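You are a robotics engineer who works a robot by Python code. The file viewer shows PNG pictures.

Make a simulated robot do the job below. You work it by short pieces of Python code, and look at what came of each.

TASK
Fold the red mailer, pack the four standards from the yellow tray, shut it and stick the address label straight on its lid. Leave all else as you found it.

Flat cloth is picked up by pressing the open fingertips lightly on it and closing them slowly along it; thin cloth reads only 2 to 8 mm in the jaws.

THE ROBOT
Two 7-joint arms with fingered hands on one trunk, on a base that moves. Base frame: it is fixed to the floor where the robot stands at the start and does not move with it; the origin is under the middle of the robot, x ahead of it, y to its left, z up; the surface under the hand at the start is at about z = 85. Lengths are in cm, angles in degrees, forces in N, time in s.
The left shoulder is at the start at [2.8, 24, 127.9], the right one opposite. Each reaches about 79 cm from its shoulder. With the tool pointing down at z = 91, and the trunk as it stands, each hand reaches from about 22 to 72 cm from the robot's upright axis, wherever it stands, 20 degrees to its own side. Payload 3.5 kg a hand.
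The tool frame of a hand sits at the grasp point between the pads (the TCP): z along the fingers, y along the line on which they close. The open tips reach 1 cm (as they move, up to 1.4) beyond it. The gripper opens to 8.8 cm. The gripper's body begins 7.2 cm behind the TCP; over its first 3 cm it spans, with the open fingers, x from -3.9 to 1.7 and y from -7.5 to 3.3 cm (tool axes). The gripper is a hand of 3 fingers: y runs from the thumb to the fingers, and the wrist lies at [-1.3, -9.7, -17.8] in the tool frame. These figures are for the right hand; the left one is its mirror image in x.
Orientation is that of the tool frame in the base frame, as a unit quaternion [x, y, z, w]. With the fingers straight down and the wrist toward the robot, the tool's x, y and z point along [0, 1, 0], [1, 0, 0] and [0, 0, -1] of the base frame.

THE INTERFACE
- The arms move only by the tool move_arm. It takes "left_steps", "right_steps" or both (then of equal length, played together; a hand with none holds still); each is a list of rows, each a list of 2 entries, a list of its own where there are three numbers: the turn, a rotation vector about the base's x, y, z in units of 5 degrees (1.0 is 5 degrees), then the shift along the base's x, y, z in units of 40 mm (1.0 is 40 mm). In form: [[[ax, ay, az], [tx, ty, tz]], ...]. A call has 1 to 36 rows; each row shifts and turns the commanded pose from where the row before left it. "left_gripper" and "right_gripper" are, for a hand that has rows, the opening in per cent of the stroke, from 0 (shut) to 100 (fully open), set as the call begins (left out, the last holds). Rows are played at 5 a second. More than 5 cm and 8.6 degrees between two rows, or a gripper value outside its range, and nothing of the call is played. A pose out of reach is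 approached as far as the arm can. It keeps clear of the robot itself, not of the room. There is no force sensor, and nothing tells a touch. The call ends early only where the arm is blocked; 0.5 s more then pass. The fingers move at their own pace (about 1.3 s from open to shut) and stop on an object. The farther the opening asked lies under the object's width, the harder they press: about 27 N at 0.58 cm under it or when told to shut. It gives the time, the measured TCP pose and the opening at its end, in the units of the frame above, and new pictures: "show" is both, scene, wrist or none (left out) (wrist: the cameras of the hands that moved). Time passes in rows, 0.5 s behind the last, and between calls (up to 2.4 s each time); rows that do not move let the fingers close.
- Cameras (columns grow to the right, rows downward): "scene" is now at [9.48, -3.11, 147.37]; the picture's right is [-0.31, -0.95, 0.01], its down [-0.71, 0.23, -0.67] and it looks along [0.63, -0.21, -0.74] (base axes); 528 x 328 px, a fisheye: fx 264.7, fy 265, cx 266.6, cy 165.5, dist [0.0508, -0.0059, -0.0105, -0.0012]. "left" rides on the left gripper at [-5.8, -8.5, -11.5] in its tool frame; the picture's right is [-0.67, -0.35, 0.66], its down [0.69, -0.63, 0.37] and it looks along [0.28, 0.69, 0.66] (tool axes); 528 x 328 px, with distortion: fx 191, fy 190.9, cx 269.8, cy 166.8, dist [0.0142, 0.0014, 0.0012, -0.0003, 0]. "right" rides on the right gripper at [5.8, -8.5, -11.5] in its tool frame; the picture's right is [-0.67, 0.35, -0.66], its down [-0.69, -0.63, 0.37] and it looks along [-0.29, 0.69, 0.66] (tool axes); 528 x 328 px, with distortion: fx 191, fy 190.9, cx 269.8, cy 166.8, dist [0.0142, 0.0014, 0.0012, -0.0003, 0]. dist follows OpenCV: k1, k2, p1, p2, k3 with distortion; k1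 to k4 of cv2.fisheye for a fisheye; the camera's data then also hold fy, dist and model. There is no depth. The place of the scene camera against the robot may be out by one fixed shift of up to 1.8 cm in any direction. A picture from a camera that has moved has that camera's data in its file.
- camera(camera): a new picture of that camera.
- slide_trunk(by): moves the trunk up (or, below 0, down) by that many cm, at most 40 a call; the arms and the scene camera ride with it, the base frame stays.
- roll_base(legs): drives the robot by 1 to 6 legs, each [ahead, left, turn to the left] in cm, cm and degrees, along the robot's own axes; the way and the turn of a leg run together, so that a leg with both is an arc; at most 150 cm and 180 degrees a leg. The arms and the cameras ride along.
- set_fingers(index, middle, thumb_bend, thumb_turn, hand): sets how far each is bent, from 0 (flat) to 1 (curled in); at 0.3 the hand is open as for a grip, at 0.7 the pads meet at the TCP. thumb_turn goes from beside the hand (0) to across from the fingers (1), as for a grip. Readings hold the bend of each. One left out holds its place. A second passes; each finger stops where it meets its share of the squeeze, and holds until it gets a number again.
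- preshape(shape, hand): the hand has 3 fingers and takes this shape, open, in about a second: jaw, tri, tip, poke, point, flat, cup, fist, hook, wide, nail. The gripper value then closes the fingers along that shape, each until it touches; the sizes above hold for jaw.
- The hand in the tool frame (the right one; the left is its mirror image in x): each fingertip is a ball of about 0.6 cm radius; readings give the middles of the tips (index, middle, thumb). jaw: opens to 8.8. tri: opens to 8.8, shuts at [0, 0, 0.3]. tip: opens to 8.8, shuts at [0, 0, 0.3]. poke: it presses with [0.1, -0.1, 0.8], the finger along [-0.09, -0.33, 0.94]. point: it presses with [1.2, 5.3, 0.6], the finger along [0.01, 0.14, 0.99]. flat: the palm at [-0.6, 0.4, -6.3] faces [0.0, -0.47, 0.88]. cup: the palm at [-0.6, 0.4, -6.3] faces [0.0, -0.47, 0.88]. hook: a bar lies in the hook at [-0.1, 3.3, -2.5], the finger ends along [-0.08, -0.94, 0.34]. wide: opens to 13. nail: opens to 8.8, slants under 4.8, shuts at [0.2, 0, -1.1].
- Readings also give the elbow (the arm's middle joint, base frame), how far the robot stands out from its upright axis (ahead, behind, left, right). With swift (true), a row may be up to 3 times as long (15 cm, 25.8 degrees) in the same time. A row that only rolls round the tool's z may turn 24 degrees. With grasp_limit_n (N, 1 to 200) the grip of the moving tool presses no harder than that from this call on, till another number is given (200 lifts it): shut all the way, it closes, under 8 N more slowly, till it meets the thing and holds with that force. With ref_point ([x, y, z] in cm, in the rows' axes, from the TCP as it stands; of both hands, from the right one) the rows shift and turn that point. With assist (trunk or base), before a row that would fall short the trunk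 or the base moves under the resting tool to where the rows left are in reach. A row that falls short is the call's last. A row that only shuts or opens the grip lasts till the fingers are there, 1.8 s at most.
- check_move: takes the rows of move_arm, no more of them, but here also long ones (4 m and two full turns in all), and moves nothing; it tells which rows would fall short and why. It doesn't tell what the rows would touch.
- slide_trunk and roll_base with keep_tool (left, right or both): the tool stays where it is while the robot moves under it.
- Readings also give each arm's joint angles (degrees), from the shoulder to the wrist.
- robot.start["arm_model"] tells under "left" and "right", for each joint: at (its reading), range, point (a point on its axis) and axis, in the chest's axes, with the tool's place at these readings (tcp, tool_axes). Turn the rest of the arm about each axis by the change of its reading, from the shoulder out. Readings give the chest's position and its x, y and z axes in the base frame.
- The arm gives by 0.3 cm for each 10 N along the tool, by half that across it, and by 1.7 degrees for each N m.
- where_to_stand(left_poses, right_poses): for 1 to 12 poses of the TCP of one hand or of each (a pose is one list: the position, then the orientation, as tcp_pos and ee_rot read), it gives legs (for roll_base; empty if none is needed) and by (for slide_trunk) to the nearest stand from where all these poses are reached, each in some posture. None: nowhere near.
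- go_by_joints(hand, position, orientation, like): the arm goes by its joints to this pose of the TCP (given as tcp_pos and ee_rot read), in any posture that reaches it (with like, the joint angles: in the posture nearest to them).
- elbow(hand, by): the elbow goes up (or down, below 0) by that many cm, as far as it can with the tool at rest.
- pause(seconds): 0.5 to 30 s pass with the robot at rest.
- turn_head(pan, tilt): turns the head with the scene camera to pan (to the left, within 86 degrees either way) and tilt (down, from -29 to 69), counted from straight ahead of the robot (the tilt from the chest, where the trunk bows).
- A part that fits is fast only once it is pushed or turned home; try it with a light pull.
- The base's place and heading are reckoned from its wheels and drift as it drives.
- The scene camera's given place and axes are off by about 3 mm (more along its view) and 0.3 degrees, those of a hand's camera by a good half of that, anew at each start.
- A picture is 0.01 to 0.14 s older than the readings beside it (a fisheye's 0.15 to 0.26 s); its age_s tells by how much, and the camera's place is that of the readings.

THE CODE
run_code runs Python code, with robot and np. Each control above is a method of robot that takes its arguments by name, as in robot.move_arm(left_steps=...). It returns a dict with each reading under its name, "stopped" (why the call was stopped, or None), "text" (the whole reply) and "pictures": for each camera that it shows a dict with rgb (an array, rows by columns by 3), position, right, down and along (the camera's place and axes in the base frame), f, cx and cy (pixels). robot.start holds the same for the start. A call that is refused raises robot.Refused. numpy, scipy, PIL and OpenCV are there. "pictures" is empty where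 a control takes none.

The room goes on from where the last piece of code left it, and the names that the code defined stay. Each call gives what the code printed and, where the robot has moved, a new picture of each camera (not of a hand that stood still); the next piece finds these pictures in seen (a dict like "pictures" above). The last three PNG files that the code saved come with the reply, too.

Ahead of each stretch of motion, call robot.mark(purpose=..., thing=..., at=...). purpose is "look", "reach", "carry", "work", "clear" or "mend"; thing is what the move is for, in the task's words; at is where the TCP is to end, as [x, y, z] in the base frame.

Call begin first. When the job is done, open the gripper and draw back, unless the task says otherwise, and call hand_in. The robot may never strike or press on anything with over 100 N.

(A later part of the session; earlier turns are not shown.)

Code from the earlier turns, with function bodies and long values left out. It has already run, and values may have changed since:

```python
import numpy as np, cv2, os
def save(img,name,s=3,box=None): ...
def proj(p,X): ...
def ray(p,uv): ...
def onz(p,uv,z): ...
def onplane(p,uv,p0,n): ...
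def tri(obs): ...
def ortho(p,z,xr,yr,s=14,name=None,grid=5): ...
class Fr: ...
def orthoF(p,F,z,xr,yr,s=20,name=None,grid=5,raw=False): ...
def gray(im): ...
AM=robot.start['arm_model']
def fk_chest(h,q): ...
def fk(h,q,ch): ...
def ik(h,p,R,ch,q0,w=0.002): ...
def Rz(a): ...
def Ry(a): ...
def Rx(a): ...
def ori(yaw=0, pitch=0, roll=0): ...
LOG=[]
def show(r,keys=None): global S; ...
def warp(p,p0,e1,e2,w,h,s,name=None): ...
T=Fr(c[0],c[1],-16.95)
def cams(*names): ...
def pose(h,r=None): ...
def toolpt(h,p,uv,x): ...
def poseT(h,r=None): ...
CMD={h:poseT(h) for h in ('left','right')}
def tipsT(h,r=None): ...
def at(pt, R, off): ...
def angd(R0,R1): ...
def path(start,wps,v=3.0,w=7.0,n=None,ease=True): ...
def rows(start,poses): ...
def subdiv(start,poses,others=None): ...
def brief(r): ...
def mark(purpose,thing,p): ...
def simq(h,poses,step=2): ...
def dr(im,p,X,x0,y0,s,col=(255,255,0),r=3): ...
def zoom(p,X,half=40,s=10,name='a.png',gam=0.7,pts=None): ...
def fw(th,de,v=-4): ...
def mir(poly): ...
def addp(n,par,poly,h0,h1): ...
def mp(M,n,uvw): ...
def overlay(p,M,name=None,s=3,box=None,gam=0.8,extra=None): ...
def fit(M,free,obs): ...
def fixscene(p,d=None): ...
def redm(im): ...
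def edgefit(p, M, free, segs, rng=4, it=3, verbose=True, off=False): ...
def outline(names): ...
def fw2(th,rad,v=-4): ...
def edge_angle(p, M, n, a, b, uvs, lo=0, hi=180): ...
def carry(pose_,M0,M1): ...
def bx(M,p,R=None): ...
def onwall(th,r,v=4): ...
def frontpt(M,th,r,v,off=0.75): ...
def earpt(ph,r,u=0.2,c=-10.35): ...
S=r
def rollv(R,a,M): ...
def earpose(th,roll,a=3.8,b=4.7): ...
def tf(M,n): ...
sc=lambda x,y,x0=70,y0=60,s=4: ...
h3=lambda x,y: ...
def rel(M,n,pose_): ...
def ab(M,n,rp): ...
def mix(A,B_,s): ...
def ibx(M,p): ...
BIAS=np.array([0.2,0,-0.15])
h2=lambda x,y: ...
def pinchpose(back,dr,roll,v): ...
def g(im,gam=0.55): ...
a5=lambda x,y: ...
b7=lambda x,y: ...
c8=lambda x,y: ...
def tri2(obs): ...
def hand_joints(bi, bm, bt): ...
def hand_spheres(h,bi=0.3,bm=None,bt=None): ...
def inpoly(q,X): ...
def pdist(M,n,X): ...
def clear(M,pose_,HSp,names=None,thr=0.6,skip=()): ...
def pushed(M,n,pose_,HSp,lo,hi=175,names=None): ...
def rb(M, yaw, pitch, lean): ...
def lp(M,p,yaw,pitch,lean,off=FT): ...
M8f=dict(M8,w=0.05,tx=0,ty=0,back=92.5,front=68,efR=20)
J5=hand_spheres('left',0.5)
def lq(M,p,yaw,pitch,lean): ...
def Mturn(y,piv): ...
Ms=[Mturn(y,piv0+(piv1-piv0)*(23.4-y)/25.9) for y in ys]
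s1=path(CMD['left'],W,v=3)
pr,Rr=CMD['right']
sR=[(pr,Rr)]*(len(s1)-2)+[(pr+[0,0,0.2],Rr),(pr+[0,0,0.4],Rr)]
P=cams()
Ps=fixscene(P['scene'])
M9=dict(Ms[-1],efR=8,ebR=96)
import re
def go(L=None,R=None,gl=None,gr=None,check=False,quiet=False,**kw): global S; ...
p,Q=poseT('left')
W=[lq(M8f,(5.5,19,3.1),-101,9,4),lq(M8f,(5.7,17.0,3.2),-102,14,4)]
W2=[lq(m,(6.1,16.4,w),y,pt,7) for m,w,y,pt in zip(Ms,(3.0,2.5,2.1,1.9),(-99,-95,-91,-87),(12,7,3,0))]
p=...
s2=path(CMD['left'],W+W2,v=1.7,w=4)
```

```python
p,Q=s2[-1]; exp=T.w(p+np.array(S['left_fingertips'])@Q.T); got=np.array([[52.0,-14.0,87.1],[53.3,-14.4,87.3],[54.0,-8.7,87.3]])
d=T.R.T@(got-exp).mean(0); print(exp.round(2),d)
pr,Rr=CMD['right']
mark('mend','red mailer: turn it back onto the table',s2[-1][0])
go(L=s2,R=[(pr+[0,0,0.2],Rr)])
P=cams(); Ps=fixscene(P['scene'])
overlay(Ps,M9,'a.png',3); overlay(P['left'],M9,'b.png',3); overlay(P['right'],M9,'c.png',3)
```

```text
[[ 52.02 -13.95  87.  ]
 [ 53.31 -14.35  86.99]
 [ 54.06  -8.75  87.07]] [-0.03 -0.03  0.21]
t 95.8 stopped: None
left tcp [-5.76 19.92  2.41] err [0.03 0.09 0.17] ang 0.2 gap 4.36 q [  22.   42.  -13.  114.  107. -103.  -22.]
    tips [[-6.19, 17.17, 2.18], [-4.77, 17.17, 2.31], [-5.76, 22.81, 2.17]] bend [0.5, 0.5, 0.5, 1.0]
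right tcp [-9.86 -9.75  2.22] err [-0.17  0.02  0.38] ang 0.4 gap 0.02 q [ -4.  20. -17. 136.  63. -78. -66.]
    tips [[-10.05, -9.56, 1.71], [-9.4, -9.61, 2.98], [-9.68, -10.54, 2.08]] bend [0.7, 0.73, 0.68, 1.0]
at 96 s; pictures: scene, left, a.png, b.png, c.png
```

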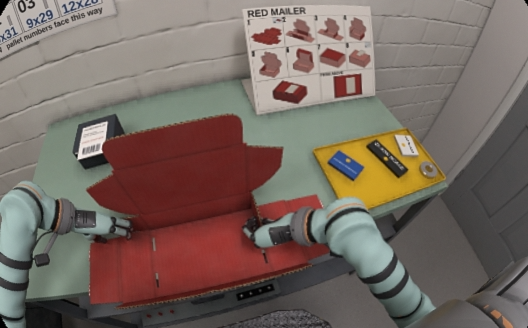

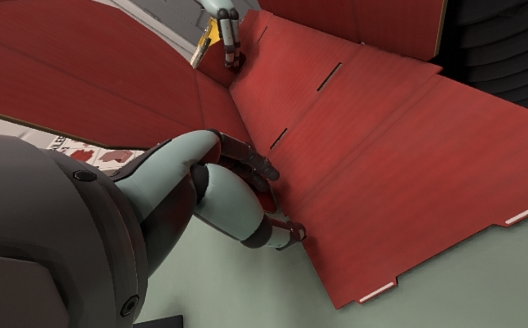

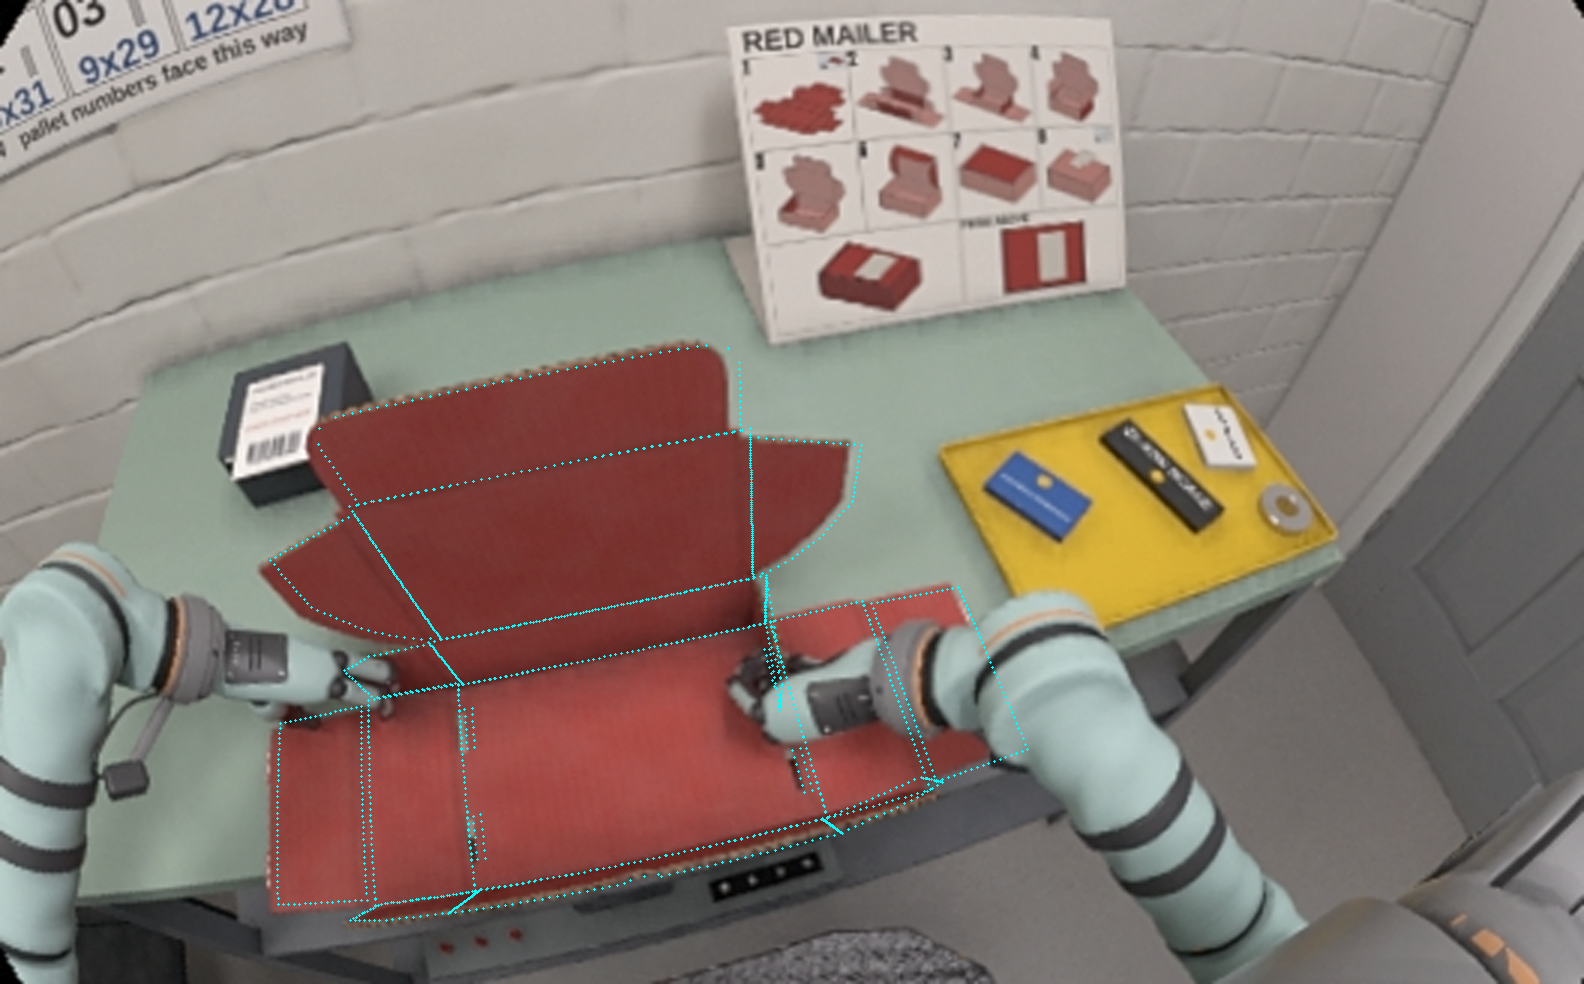

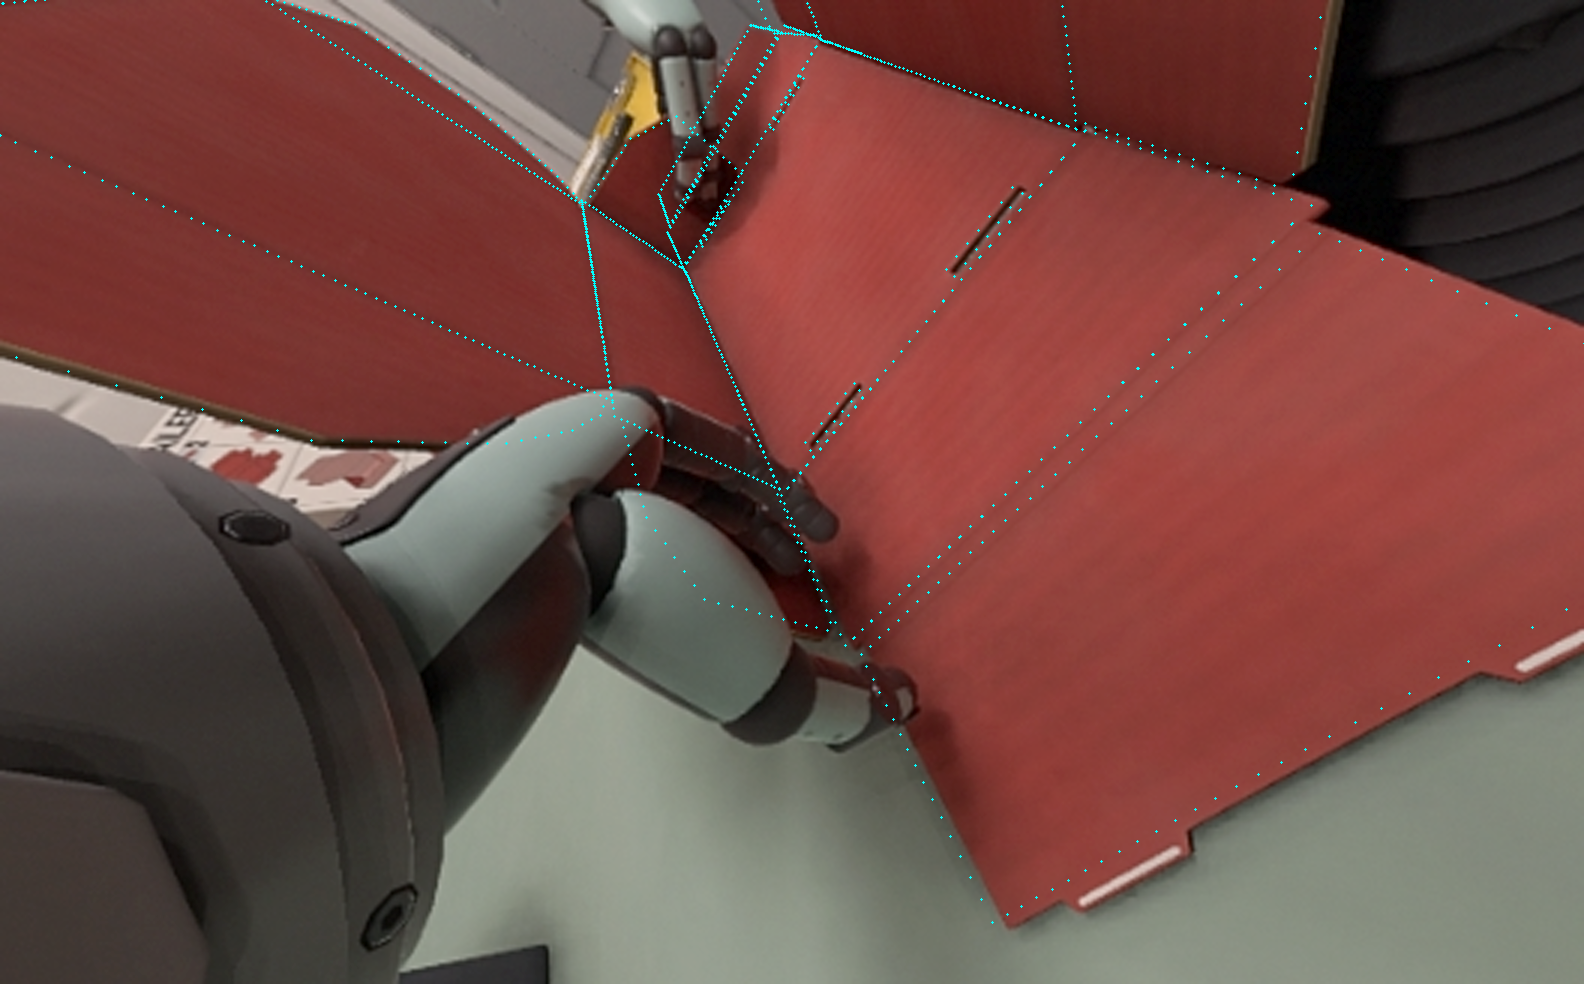

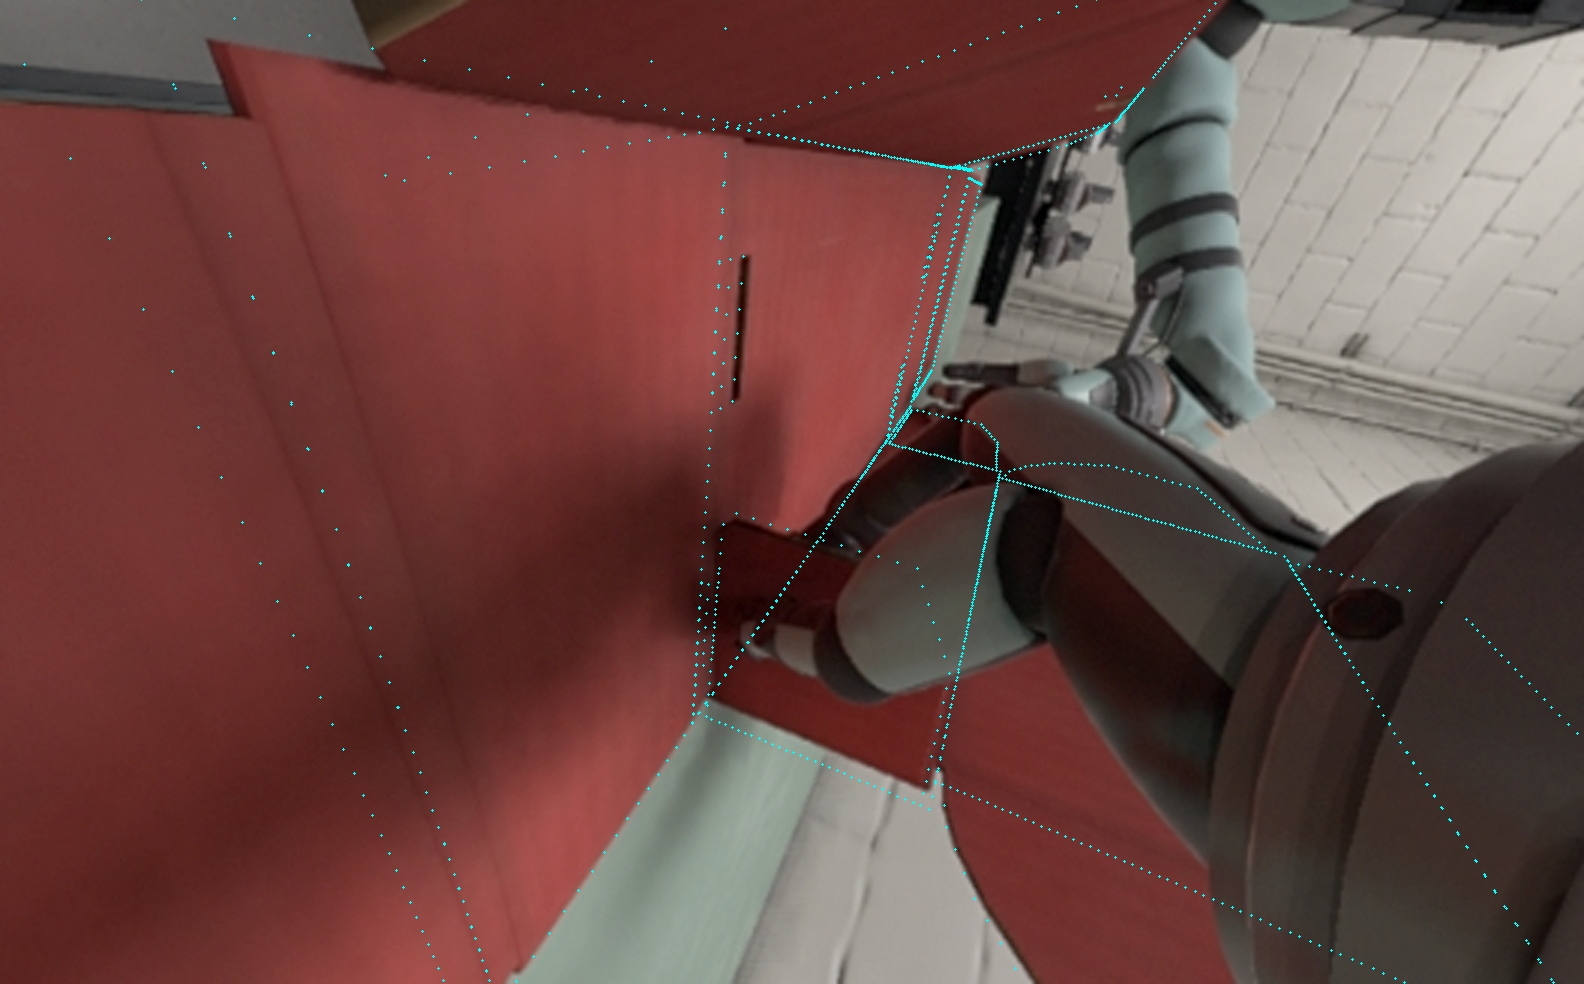

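```python
Pr,Pl=P['right'],P['left']
obs=[(Pl,'base',(-2.45,10.975),h3(953,272)),(Pl,'base',(-5.45,10.975),h3(1021,188)),(Pl,'base',(2.45,10.975),h3(860,386)),(Pl,'base',(5.45,10.975),h3(811,446)),
(Pl,'inL',(6.85,26.3),h3(1009,928)),(Pl,'sideL',(-7.55,18.75),h3(1327,205)),(Pl,'efL',(-8.1,18.3),h3(1310,166)),(Pl,'ebR',(14.35,-11.3),h3(585,205)),
(Pr,'base',(-2.45,-10.975),h3(737,401)),(Pr,'base',(-5.45,-10.975),h3(745,257)),(Pr,'ebR',(14.35,-11.3),h3(930,789)),(Pr,'ebR',(8.1,-18.3),h3(738,520)),(Pr,'sideR',(-7.15,-18.75),h3(262,120)),
(Ps,'lid',(29.15,10.4),h3(344,506)),(Ps,'lid',(29.15,-10.4),h3(740,431)),(Ps,'flR',(26.2,-16.6),h3(850,441)),(Ps,'flL',(26.2,16.6),h3(261,568)),(Ps,'inL',(-6.85,26.3),h3(271,910)),(Ps,'inR',(6.85,-26.3),h3(952,584))]
M9=fit(M9,['u','v','yaw','w','tx','ty','back','lid','ebR'],obs)
M9f=dict(M9,w=0.05,tx=0,ty=0)
mark('work','red mailer: hold it down',poseT('right')[0])
r=robot.set_fingers(middle=0.36,hand='right'); S=r; brief(r); print(r['right_fingertips'])
P=cams(); overlay(P['left'],M9,'b.png',8,(170,0,300,110),extra=tipsT('right')); overlay(P['right'],M9,'c.png',3)
```

```text
{'u': -12.36, 'v': 1.19, 'yaw': -2.1, 'w': 0.16, 'tx': -0.44, 'ty': 0.41, 'back': 93.58, 'lid': -2.48, 'ebR': 92.53} res [ 0.6  0.1  0.7  0.   0.3  0.8  0.3  1.1  0.8  2.4  0.4 -1.3  0.1  1.1 -0.5 -0.8  0.9  1.6  2.5  1.7 -0.7  2.  -0.8 -0.8 -1.  -0.5 -1.2  1.2  0.  -1.1  0.8
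  0.7  0.6 -1.2  1.5 -0.8  0.6 -0. ]
t 97.0 stopped: None
left tcp [-5.75 19.9   2.41] err [0.04 0.07 0.17] ang 0.2 gap 4.41 q [  22.   42.  -13.  115.  107. -103.  -22.]
    tips [[-6.19, 17.15, 2.18], [-4.85, 17.1, 2.2], [-5.75, 22.79, 2.17]] bend [0.5, 0.5, 0.5, 1.0]
right tcp [-9.84 -9.8   2.19] err [-0.15 -0.02  0.35] ang 0.4 gap 0.02 q [ -4.  20. -17. 136.  63. -78. -66.]
    tips [[-9.95, -9.39, 1.55], [-9.57, -6.09, 2.44], [-9.63, -10.26, 2.01]] bend [0.68, 0.42, 0.69, 1.0]
[[0.5, 0.44, 0.38], [-0.85, 3.6, 0.45], [0.06, -0.48, 0.22]]
at 97 s; pictures: scene, b.png, c.png
```

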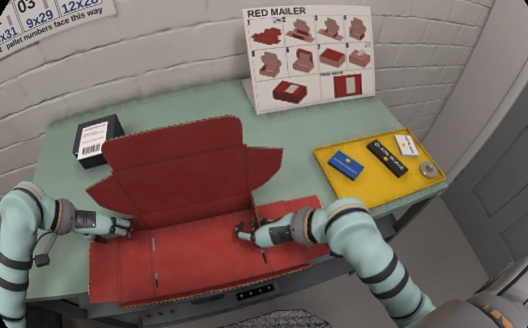

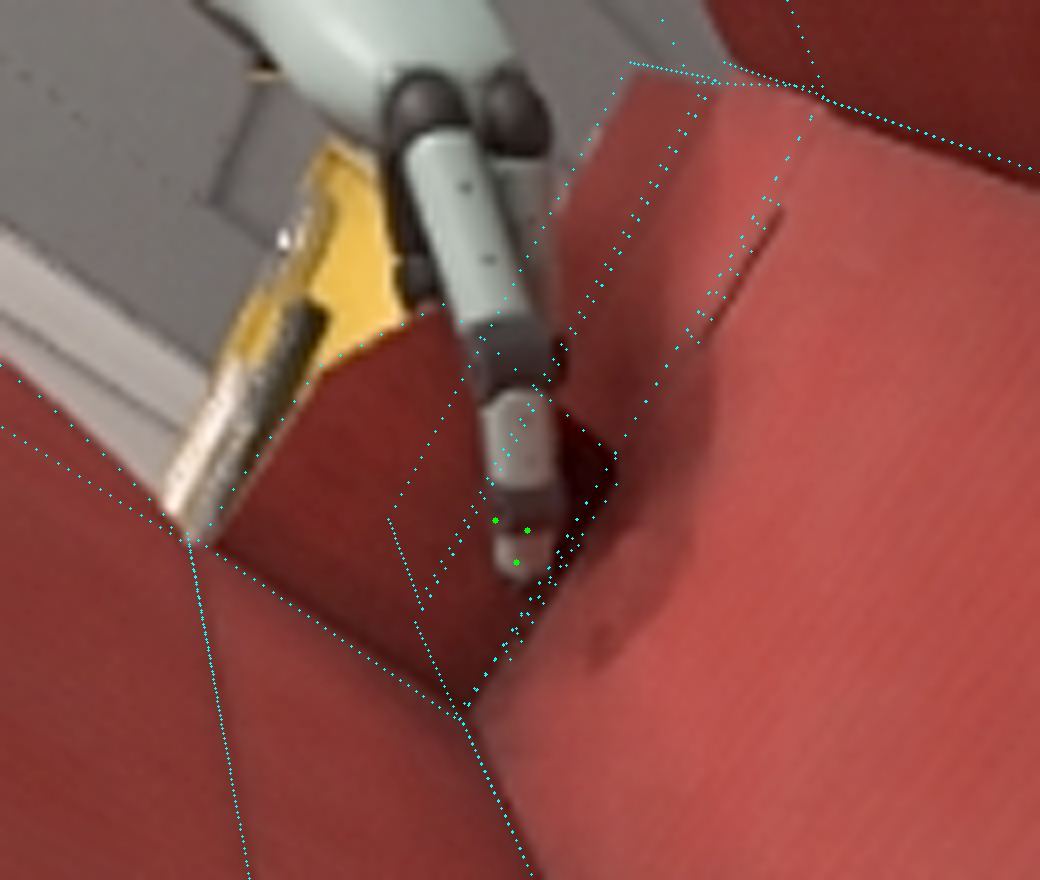

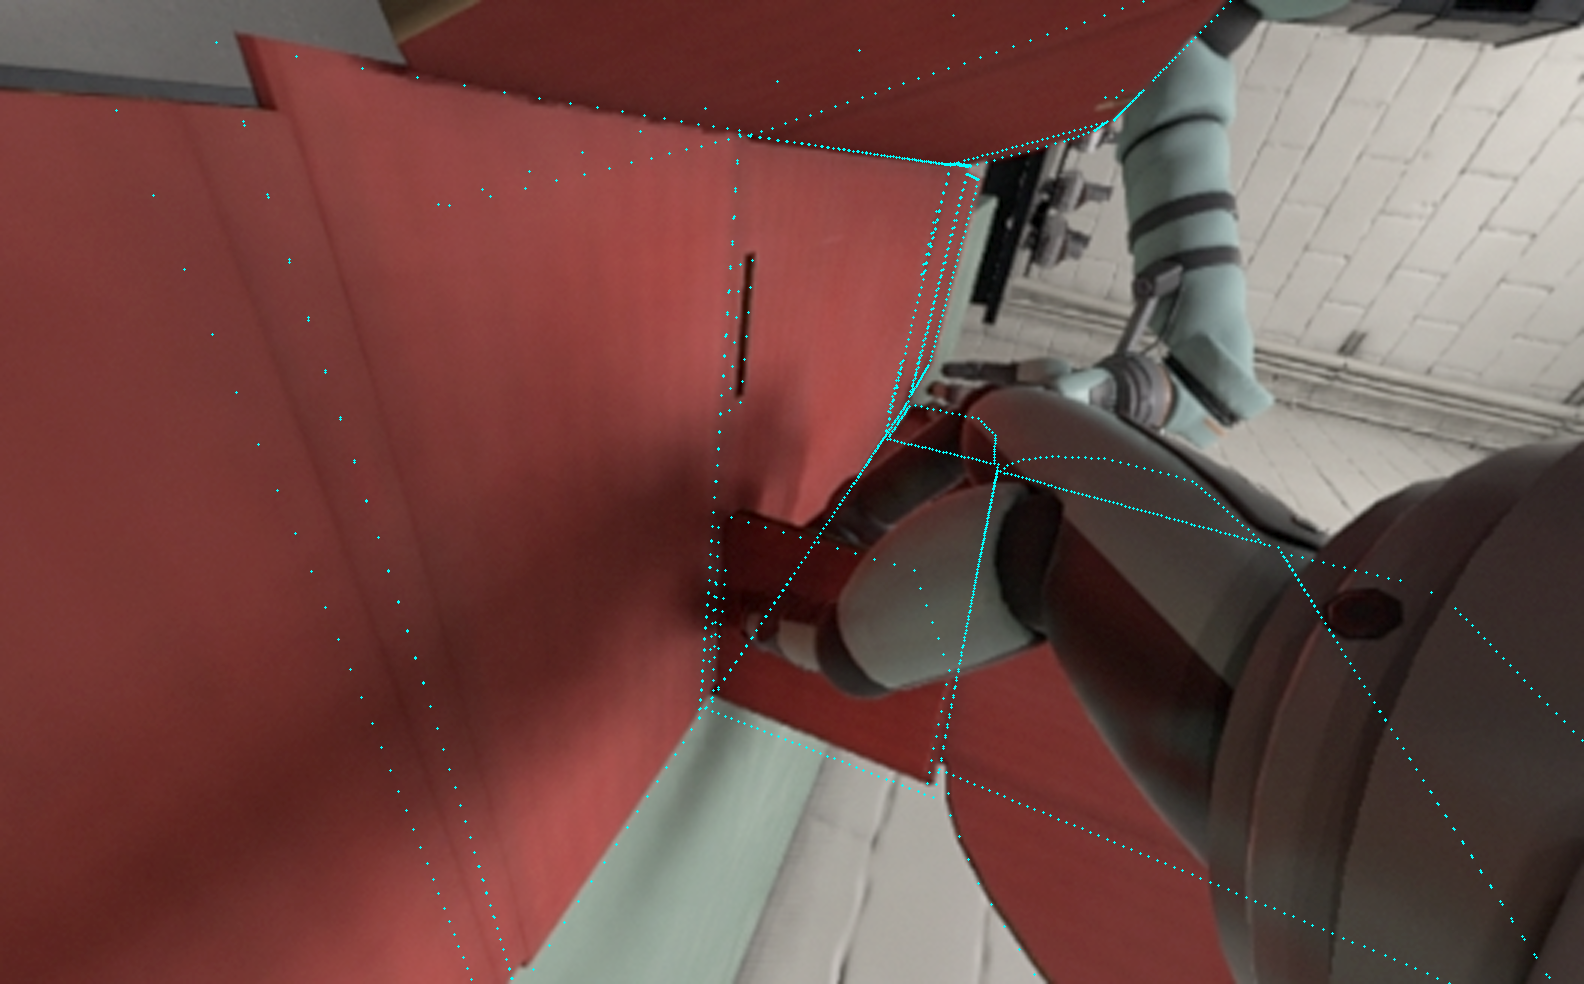

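```python
from scipy.optimize import brentq
PN=np.array([0.28,0,0.3]); MF=np.array([-0.86,4.3,0.38])
pr,Rr=poseT('right'); pin=pr+Rr@PN; print(pin,ibx(M9f,pin))
JA=hand_spheres('right',0.7,0.36,0.7)
for lean,yaw in((17,98),(20,98),(23,98)):
    f=lambda b:(pin+rb(M9f,yaw,-b,lean)@(MF-PN))[2]-0.88
    b=brentq(f,0,40); R=rb(M9f,yaw,-b,lean); po=at(pin,R,PN)
    print(lean,yaw,round(b,1),ibx(M9f,po[0]+R@MF),clear(dict(M9f,back=92,ebR=96),po,JA,thr=1.5))
    N,C,r_=JA; d=pdist(dict(M9f,back=92,ebR=96),'ebR',po[0]+C@R.T)-r_
    print({n:round(d[N==n].min(),2) for n in('thumbP','thumbM','thumbD','indexP','indexM','indexD')})
    simq('right',path(CMD['right'],[po]),10)
```

```text
[-9.79 -9.8   1.78] [  2.97 -10.89   1.78]
17 98 13.9 [ 3.82 -6.62  0.88] ['base/middleD 0.09', 'ebR/thumbM -0.27', 'sideR/thumbD 1.16', 'table/middleD 0.37']
{'thumbP': np.float64(0.43), 'thumbM': np.float64(-0.27), 'thumbD': np.float64(-0.27), 'indexP': np.float64(1.26), 'indexM': np.float64(0.14), 'indexD': np.float64(-0.26)}
6 [  22.   20.  -26.  129.   82. -129.   -1.] err 0.00 elbow [-30. -32.   5.] wrist [-14. -14.  21.]
20 98 14.6 [ 3.88 -6.63  0.88] ['base/middleD 0.09', 'ebR/thumbM -0.28', 'sideR/thumbD 1.18', 'table/middleD 0.37']
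{'thumbP': np.float64(0.43), 'thumbM': np.float64(-0.28), 'thumbD': np.float64(-0.28), 'indexP': np.float64(1.28), 'indexM': np.float64(0.14), 'indexD': np.float64(-0.26)}
5 [  19.   16.  -25.  130.   77. -130.   -5.] err 0.00 elbow [-32. -30.   4.] wrist [-15. -14.  21.]
23 98 15.4 [ 3.95 -6.65  0.88] ['base/middleD 0.08', 'ebR/thumbM -0.29', 'sideR/indexD 1.20', 'table/middleD 0.36']
{'thumbP': np.float64(0.42), 'thumbM': np.float64(-0.29), 'thumbD': np.float64(-0.29), 'indexP': np.float64(1.3), 'indexM': np.float64(0.15), 'indexD': np.float64(-0.26)}
5 [  16.   12.  -23.  132.   71. -132.  -10.] err 0.00 elbow [-34. -28.   3.] wrist [-16. -14.  21.]
at 97 s; pictures: none, as the robot has not moved
```

```python
R1=rb(M9f,98,-14.5,19); R2=rb(M9f,98,-16.3,19)
A1=at(pin+np.array([0.15,0,-0.3]),R1,PN); A2=at(pin+np.array([0.15,0,-0.95]),R2,PN)
sR=path(CMD['right'],[A1],w=6)+path(A1,[A2],n=3)
M9f=dict(M9f,back=92)
W=[lq(M9f,(5.9,19.2,2.4),-86,0,6),lq(M9f,(7.6,20.4,2.7),-83,0,5),lq(M9f,(9.8,19.6,2.9),-79,0,4),lq(M9f,(10.0,17.4,2.9),-75,0,4)]
sL=[CMD['left']]*(len(sR)-5)+path(CMD['left'],W,v=1.8)
for p in sL[-7:]: print(clear(M9f,p,J5,thr=0.8))
mark('work','red mailer: hold it down',sR[-1][0])
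go(L=sL,R=sR)
print(S['right_fingertips'])
P=cams(); Ps=fixscene(P['scene'])
overlay(Ps,M9f,'a.png',3); overlay(P['left'],M9f,'b.png',3); overlay(P['right'],M9f,'c.png',3)
```

```text
['ebL/middleP 0.01']
['ebL/middleP 0.08']
['ebL/middleP -0.05']
[]
[]
['ebL/indexM 0.64']
['ebL/indexP 0.62']
t 99.9 stopped: None
left tcp [-2.49 20.83  3.61] err [ 0.06 -0.07  0.39] ang 0.3 gap 4.37 q [  25.   42.  -12.  110.  104. -100.  -12.]
    tips [[-2.34, 18.05, 3.42], [-0.99, 18.42, 3.49], [-3.13, 23.65, 3.35]] bend [0.5, 0.51, 0.5, 1.0]
right tcp [-9.61 -9.82  2.04] err [-0.13 -0.14  0.85] ang 1.1 gap 0.02 q [  20.   16.  -25.  130.   78. -132.   -2.]
    tips [[-9.88, -9.58, 1.4], [-8.77, -6.08, 1.11], [-9.58, -10.44, 1.94]] bend [0.68, 0.41, 0.66, 1.0]
[[0.44, 0.42, 0.41], [-0.83, 3.86, 0.08], [0.06, -0.56, 0.27]]
at 100 s; pictures: scene, right, left, a.png, b.png, c.png
```

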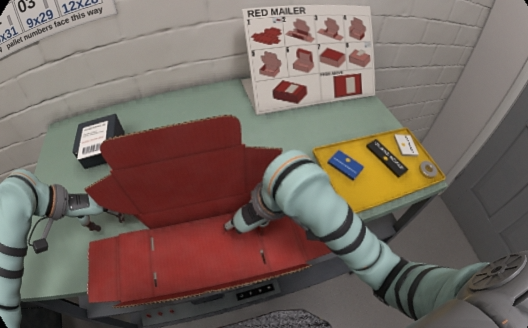

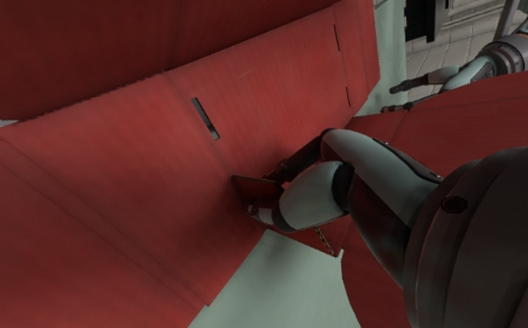

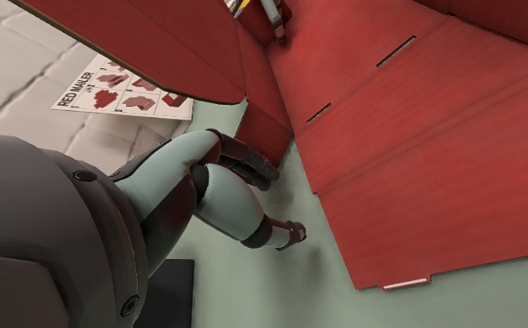

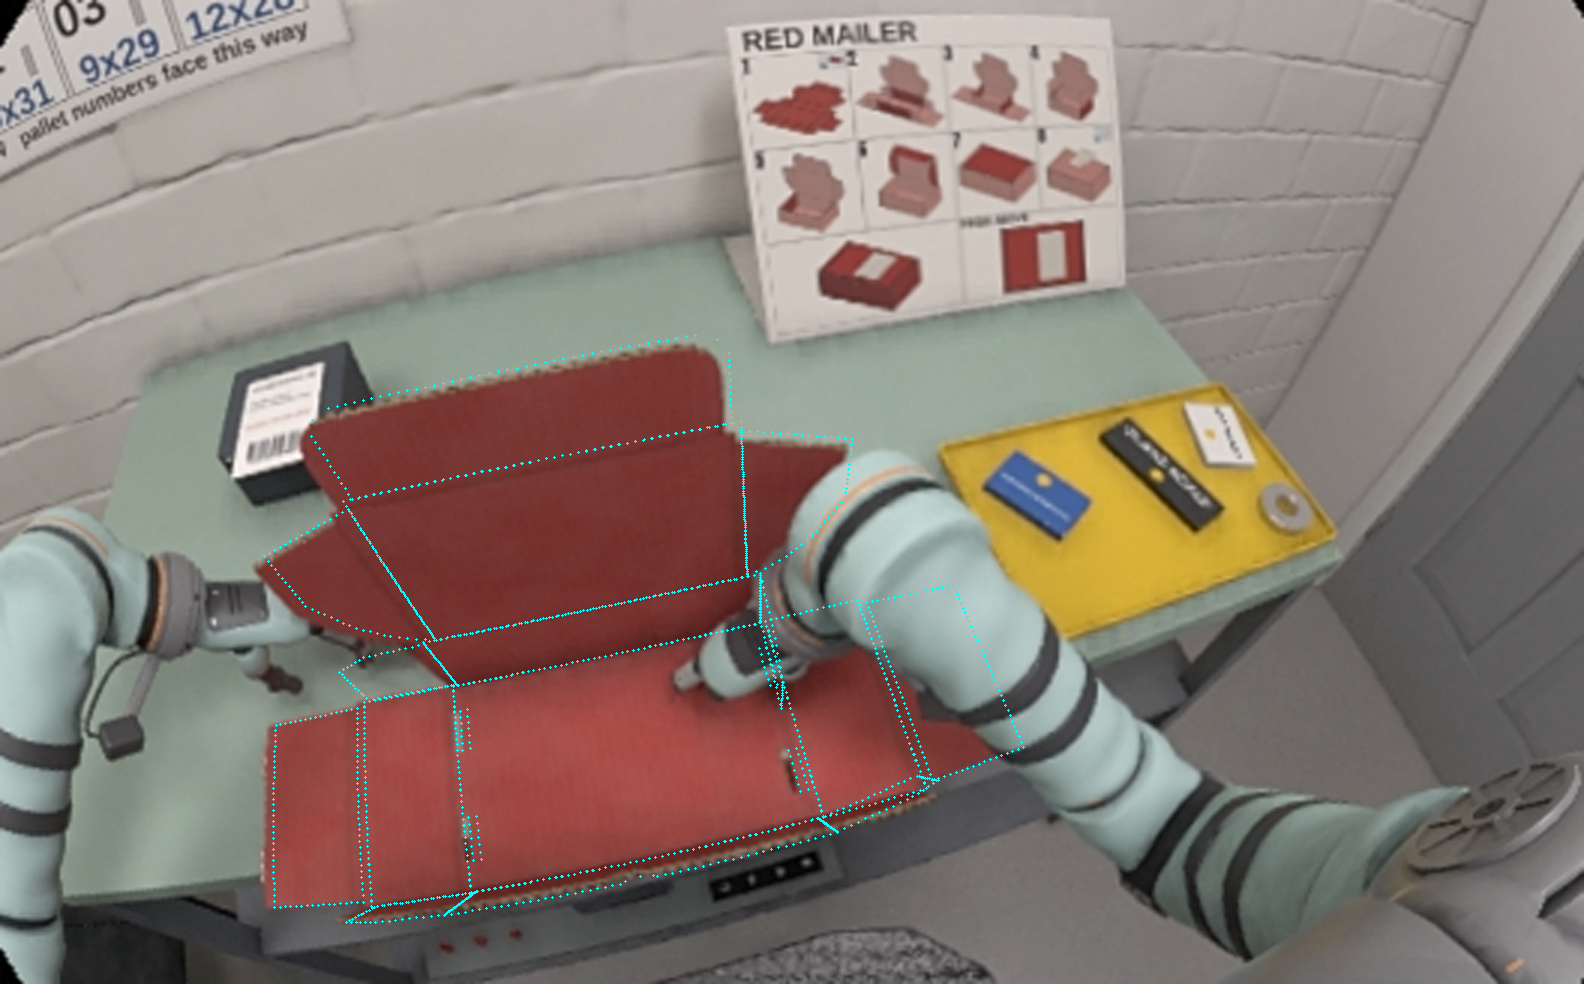

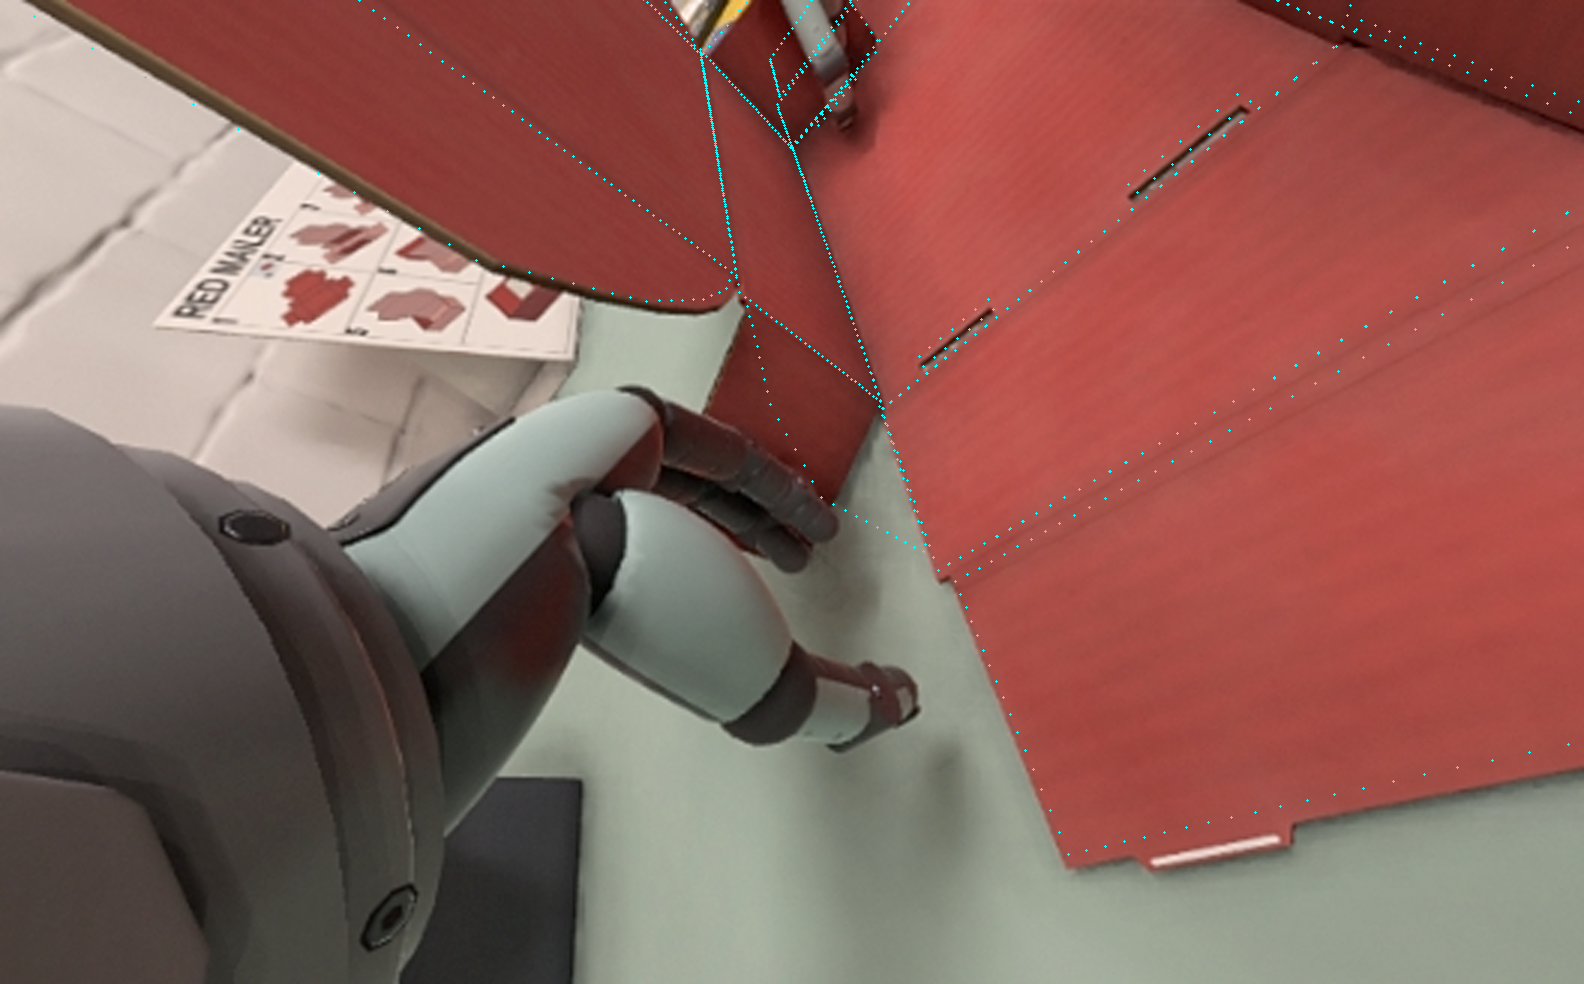

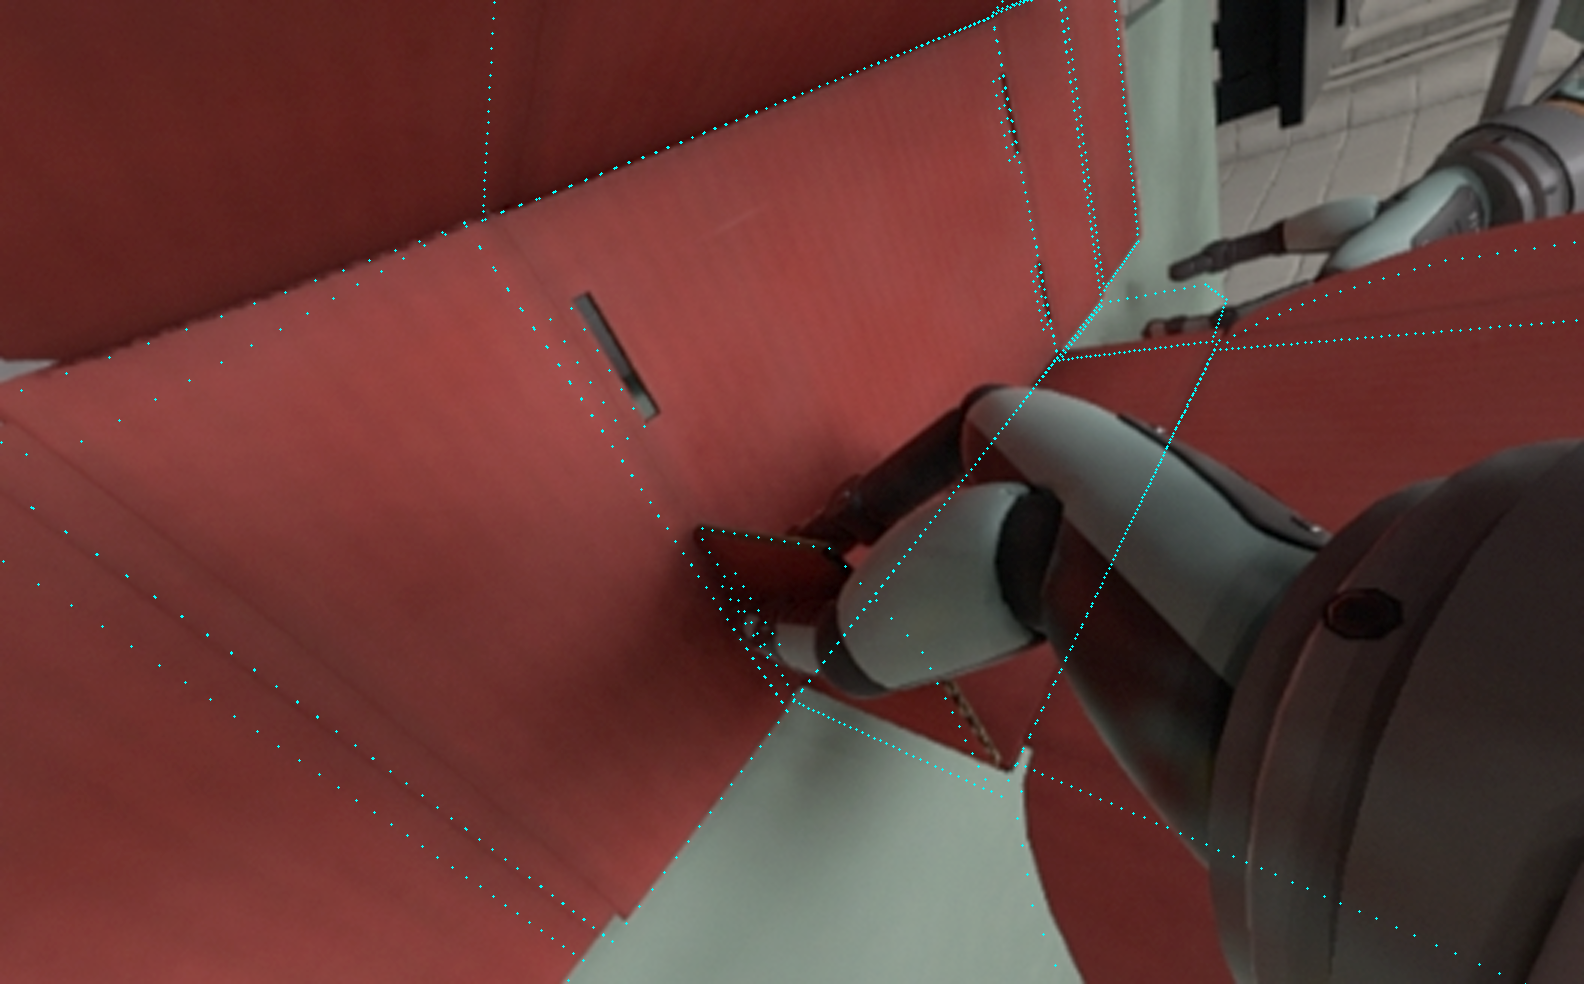

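```python
Pr,Pl=P['right'],P['left']
obs=[(Pl,'base',(-2.45,10.975),h3(1133,200)),(Pl,'base',(-5.45,10.975),h3(1246,108)),(Pl,'base',(2.45,10.975),h3(993,313)),(Pl,'base',(5.45,10.975),h3(922,368)),
(Pl,'inL',(6.85,26.3),h3(1069,868)),(Pl,'sideL',(7.55,18.75),h3(940,582)),(Pl,'ebL',(14.35,11.3),h3(745,312)),
(Pr,'base',(-2.45,-10.975),h3(652,416)),(Pr,'base',(-5.45,-10.975),h3(581,296)),(Pr,'ebR',(14.35,-11.3),h3(1006,769)),(Pr,'ebR',(8.1,-18.3),h3(697,528)),(Pr,'sideR',(7.55,-18.75),h3(626,920)),
(Ps,'lid',(29.15,10.4),h3(339,505)),(Ps,'lid',(29.15,-10.4),h3(737,432)),(Ps,'flR',(26.2,-16.6),h3(847,445)),(Ps,'flL',(26.2,16.6),h3(255,568)),(Ps,'inL',(-6.85,26.3),h3(264,908))]
M10=fit(M9,['u','v','yaw','w','tx','ty','back','lid','ebR'],obs)
print(edge_angle(Pl,M10,'ebL',(7.75,11.3),(7.75,17.9),[h3(860,450),h3(835,500)],-70,10))
M10f=dict(M10,w=0.05,tx=0,ty=0)
print(tipsT('left')-0, [ibx(M10f,t) for t in tipsT('left')], [ibx(M10f,t) for t in tipsT('right')])
N,C,r_=J5
def rad(M,p):
    X=np.array([ibx(M,x) for x in p[0]+C@p[1].T]); k=X[:,2]<7.2
    return round((np.hypot(X[k,0]-7.5,X[k,1]-11.3)-r_[k]).min(),2)
print(rad(M10f,poseT('left')))
for u,v in((7.6,20.4),(9.8,19.6),(10.5,20.5),(10.8,21)): print(u,v,rad(M10f,lq(M9f,(u,v,2.9),-79,0,4)))
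```

```text
{'u': -12.35, 'v': 1.64, 'yaw': -2.71, 'w': 0.14, 'tx': -0.46, 'ty': 0.73, 'back': 92.76, 'lid': -0.55, 'ebR': 87.65} res [ 1.  -0.7  1.2 -0.6 -0.2  0.3  0.1  0.9 -0.3  2.8 -0.3  0.8  0.5 -0.9 -0.   0.4 -0.   0.  -1.8  1.7  0.1  0.2 -1.4  2.1 -1.9  1.7 -1.4 -0.4 -0.2  0.5  0.7
 -1.7  1.4 -1.5]
(np.float64(-48.0), np.float64(0.3))
[[-2.34 18.05  3.42]
 [-0.99 18.42  3.49]
 [-3.13 23.65  3.35]] [array([ 9.22, 16.87,  3.42]), array([10.55, 17.31,  3.49]), array([ 8.17, 22.43,  3.35])] [array([  2.99, -11.08,   1.4 ]), array([ 3.93, -7.54,  1.11]), array([  3.33, -11.93,   1.94])]
4.61
7.6 20.4 7.04
9.8 19.6 6.8
10.5 20.5 7.86
10.8 21 8.41
at 100 s; pictures: none, as the robot has not moved
```

```python
s=path(CMD['left'],[lq(M10f,(10.8,21.0,2.8),-76,0,4)],n=3)
mark('mend','red mailer: rear left ear',s[-1][0])
go(L=s)
P=cams(); Ps=fixscene(P['scene'])
overlay(P['left'],dict(M10,ebL=-7),'b.png',3)
```

```text
t 101.0 stopped: None
left tcp [-1.41 24.81  3.36] err [-0.1  -0.    0.24] ang 0.2 gap 4.38 q [  25.   45.   -9.  104.  110. -102.  -20.]
    tips [[-1.34, 22.02, 3.18], [0.13, 22.17, 3.22], [-1.97, 27.64, 3.09]] bend [0.5, 0.5, 0.5, 1.0]
right tcp [-9.61 -9.82  2.04] err [-0.13 -0.14  0.85] ang 1.2 gap 0.02 q [  20.   16.  -25.  130.   78. -132.   -2.]
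    tips [[-9.88, -9.58, 1.4], [-8.77, -6.08, 1.12], [-9.58, -10.44, 1.94]] bend [0.68, 0.41, 0.66, 1.0]
at 101 s; pictures: scene, left, b.png
```

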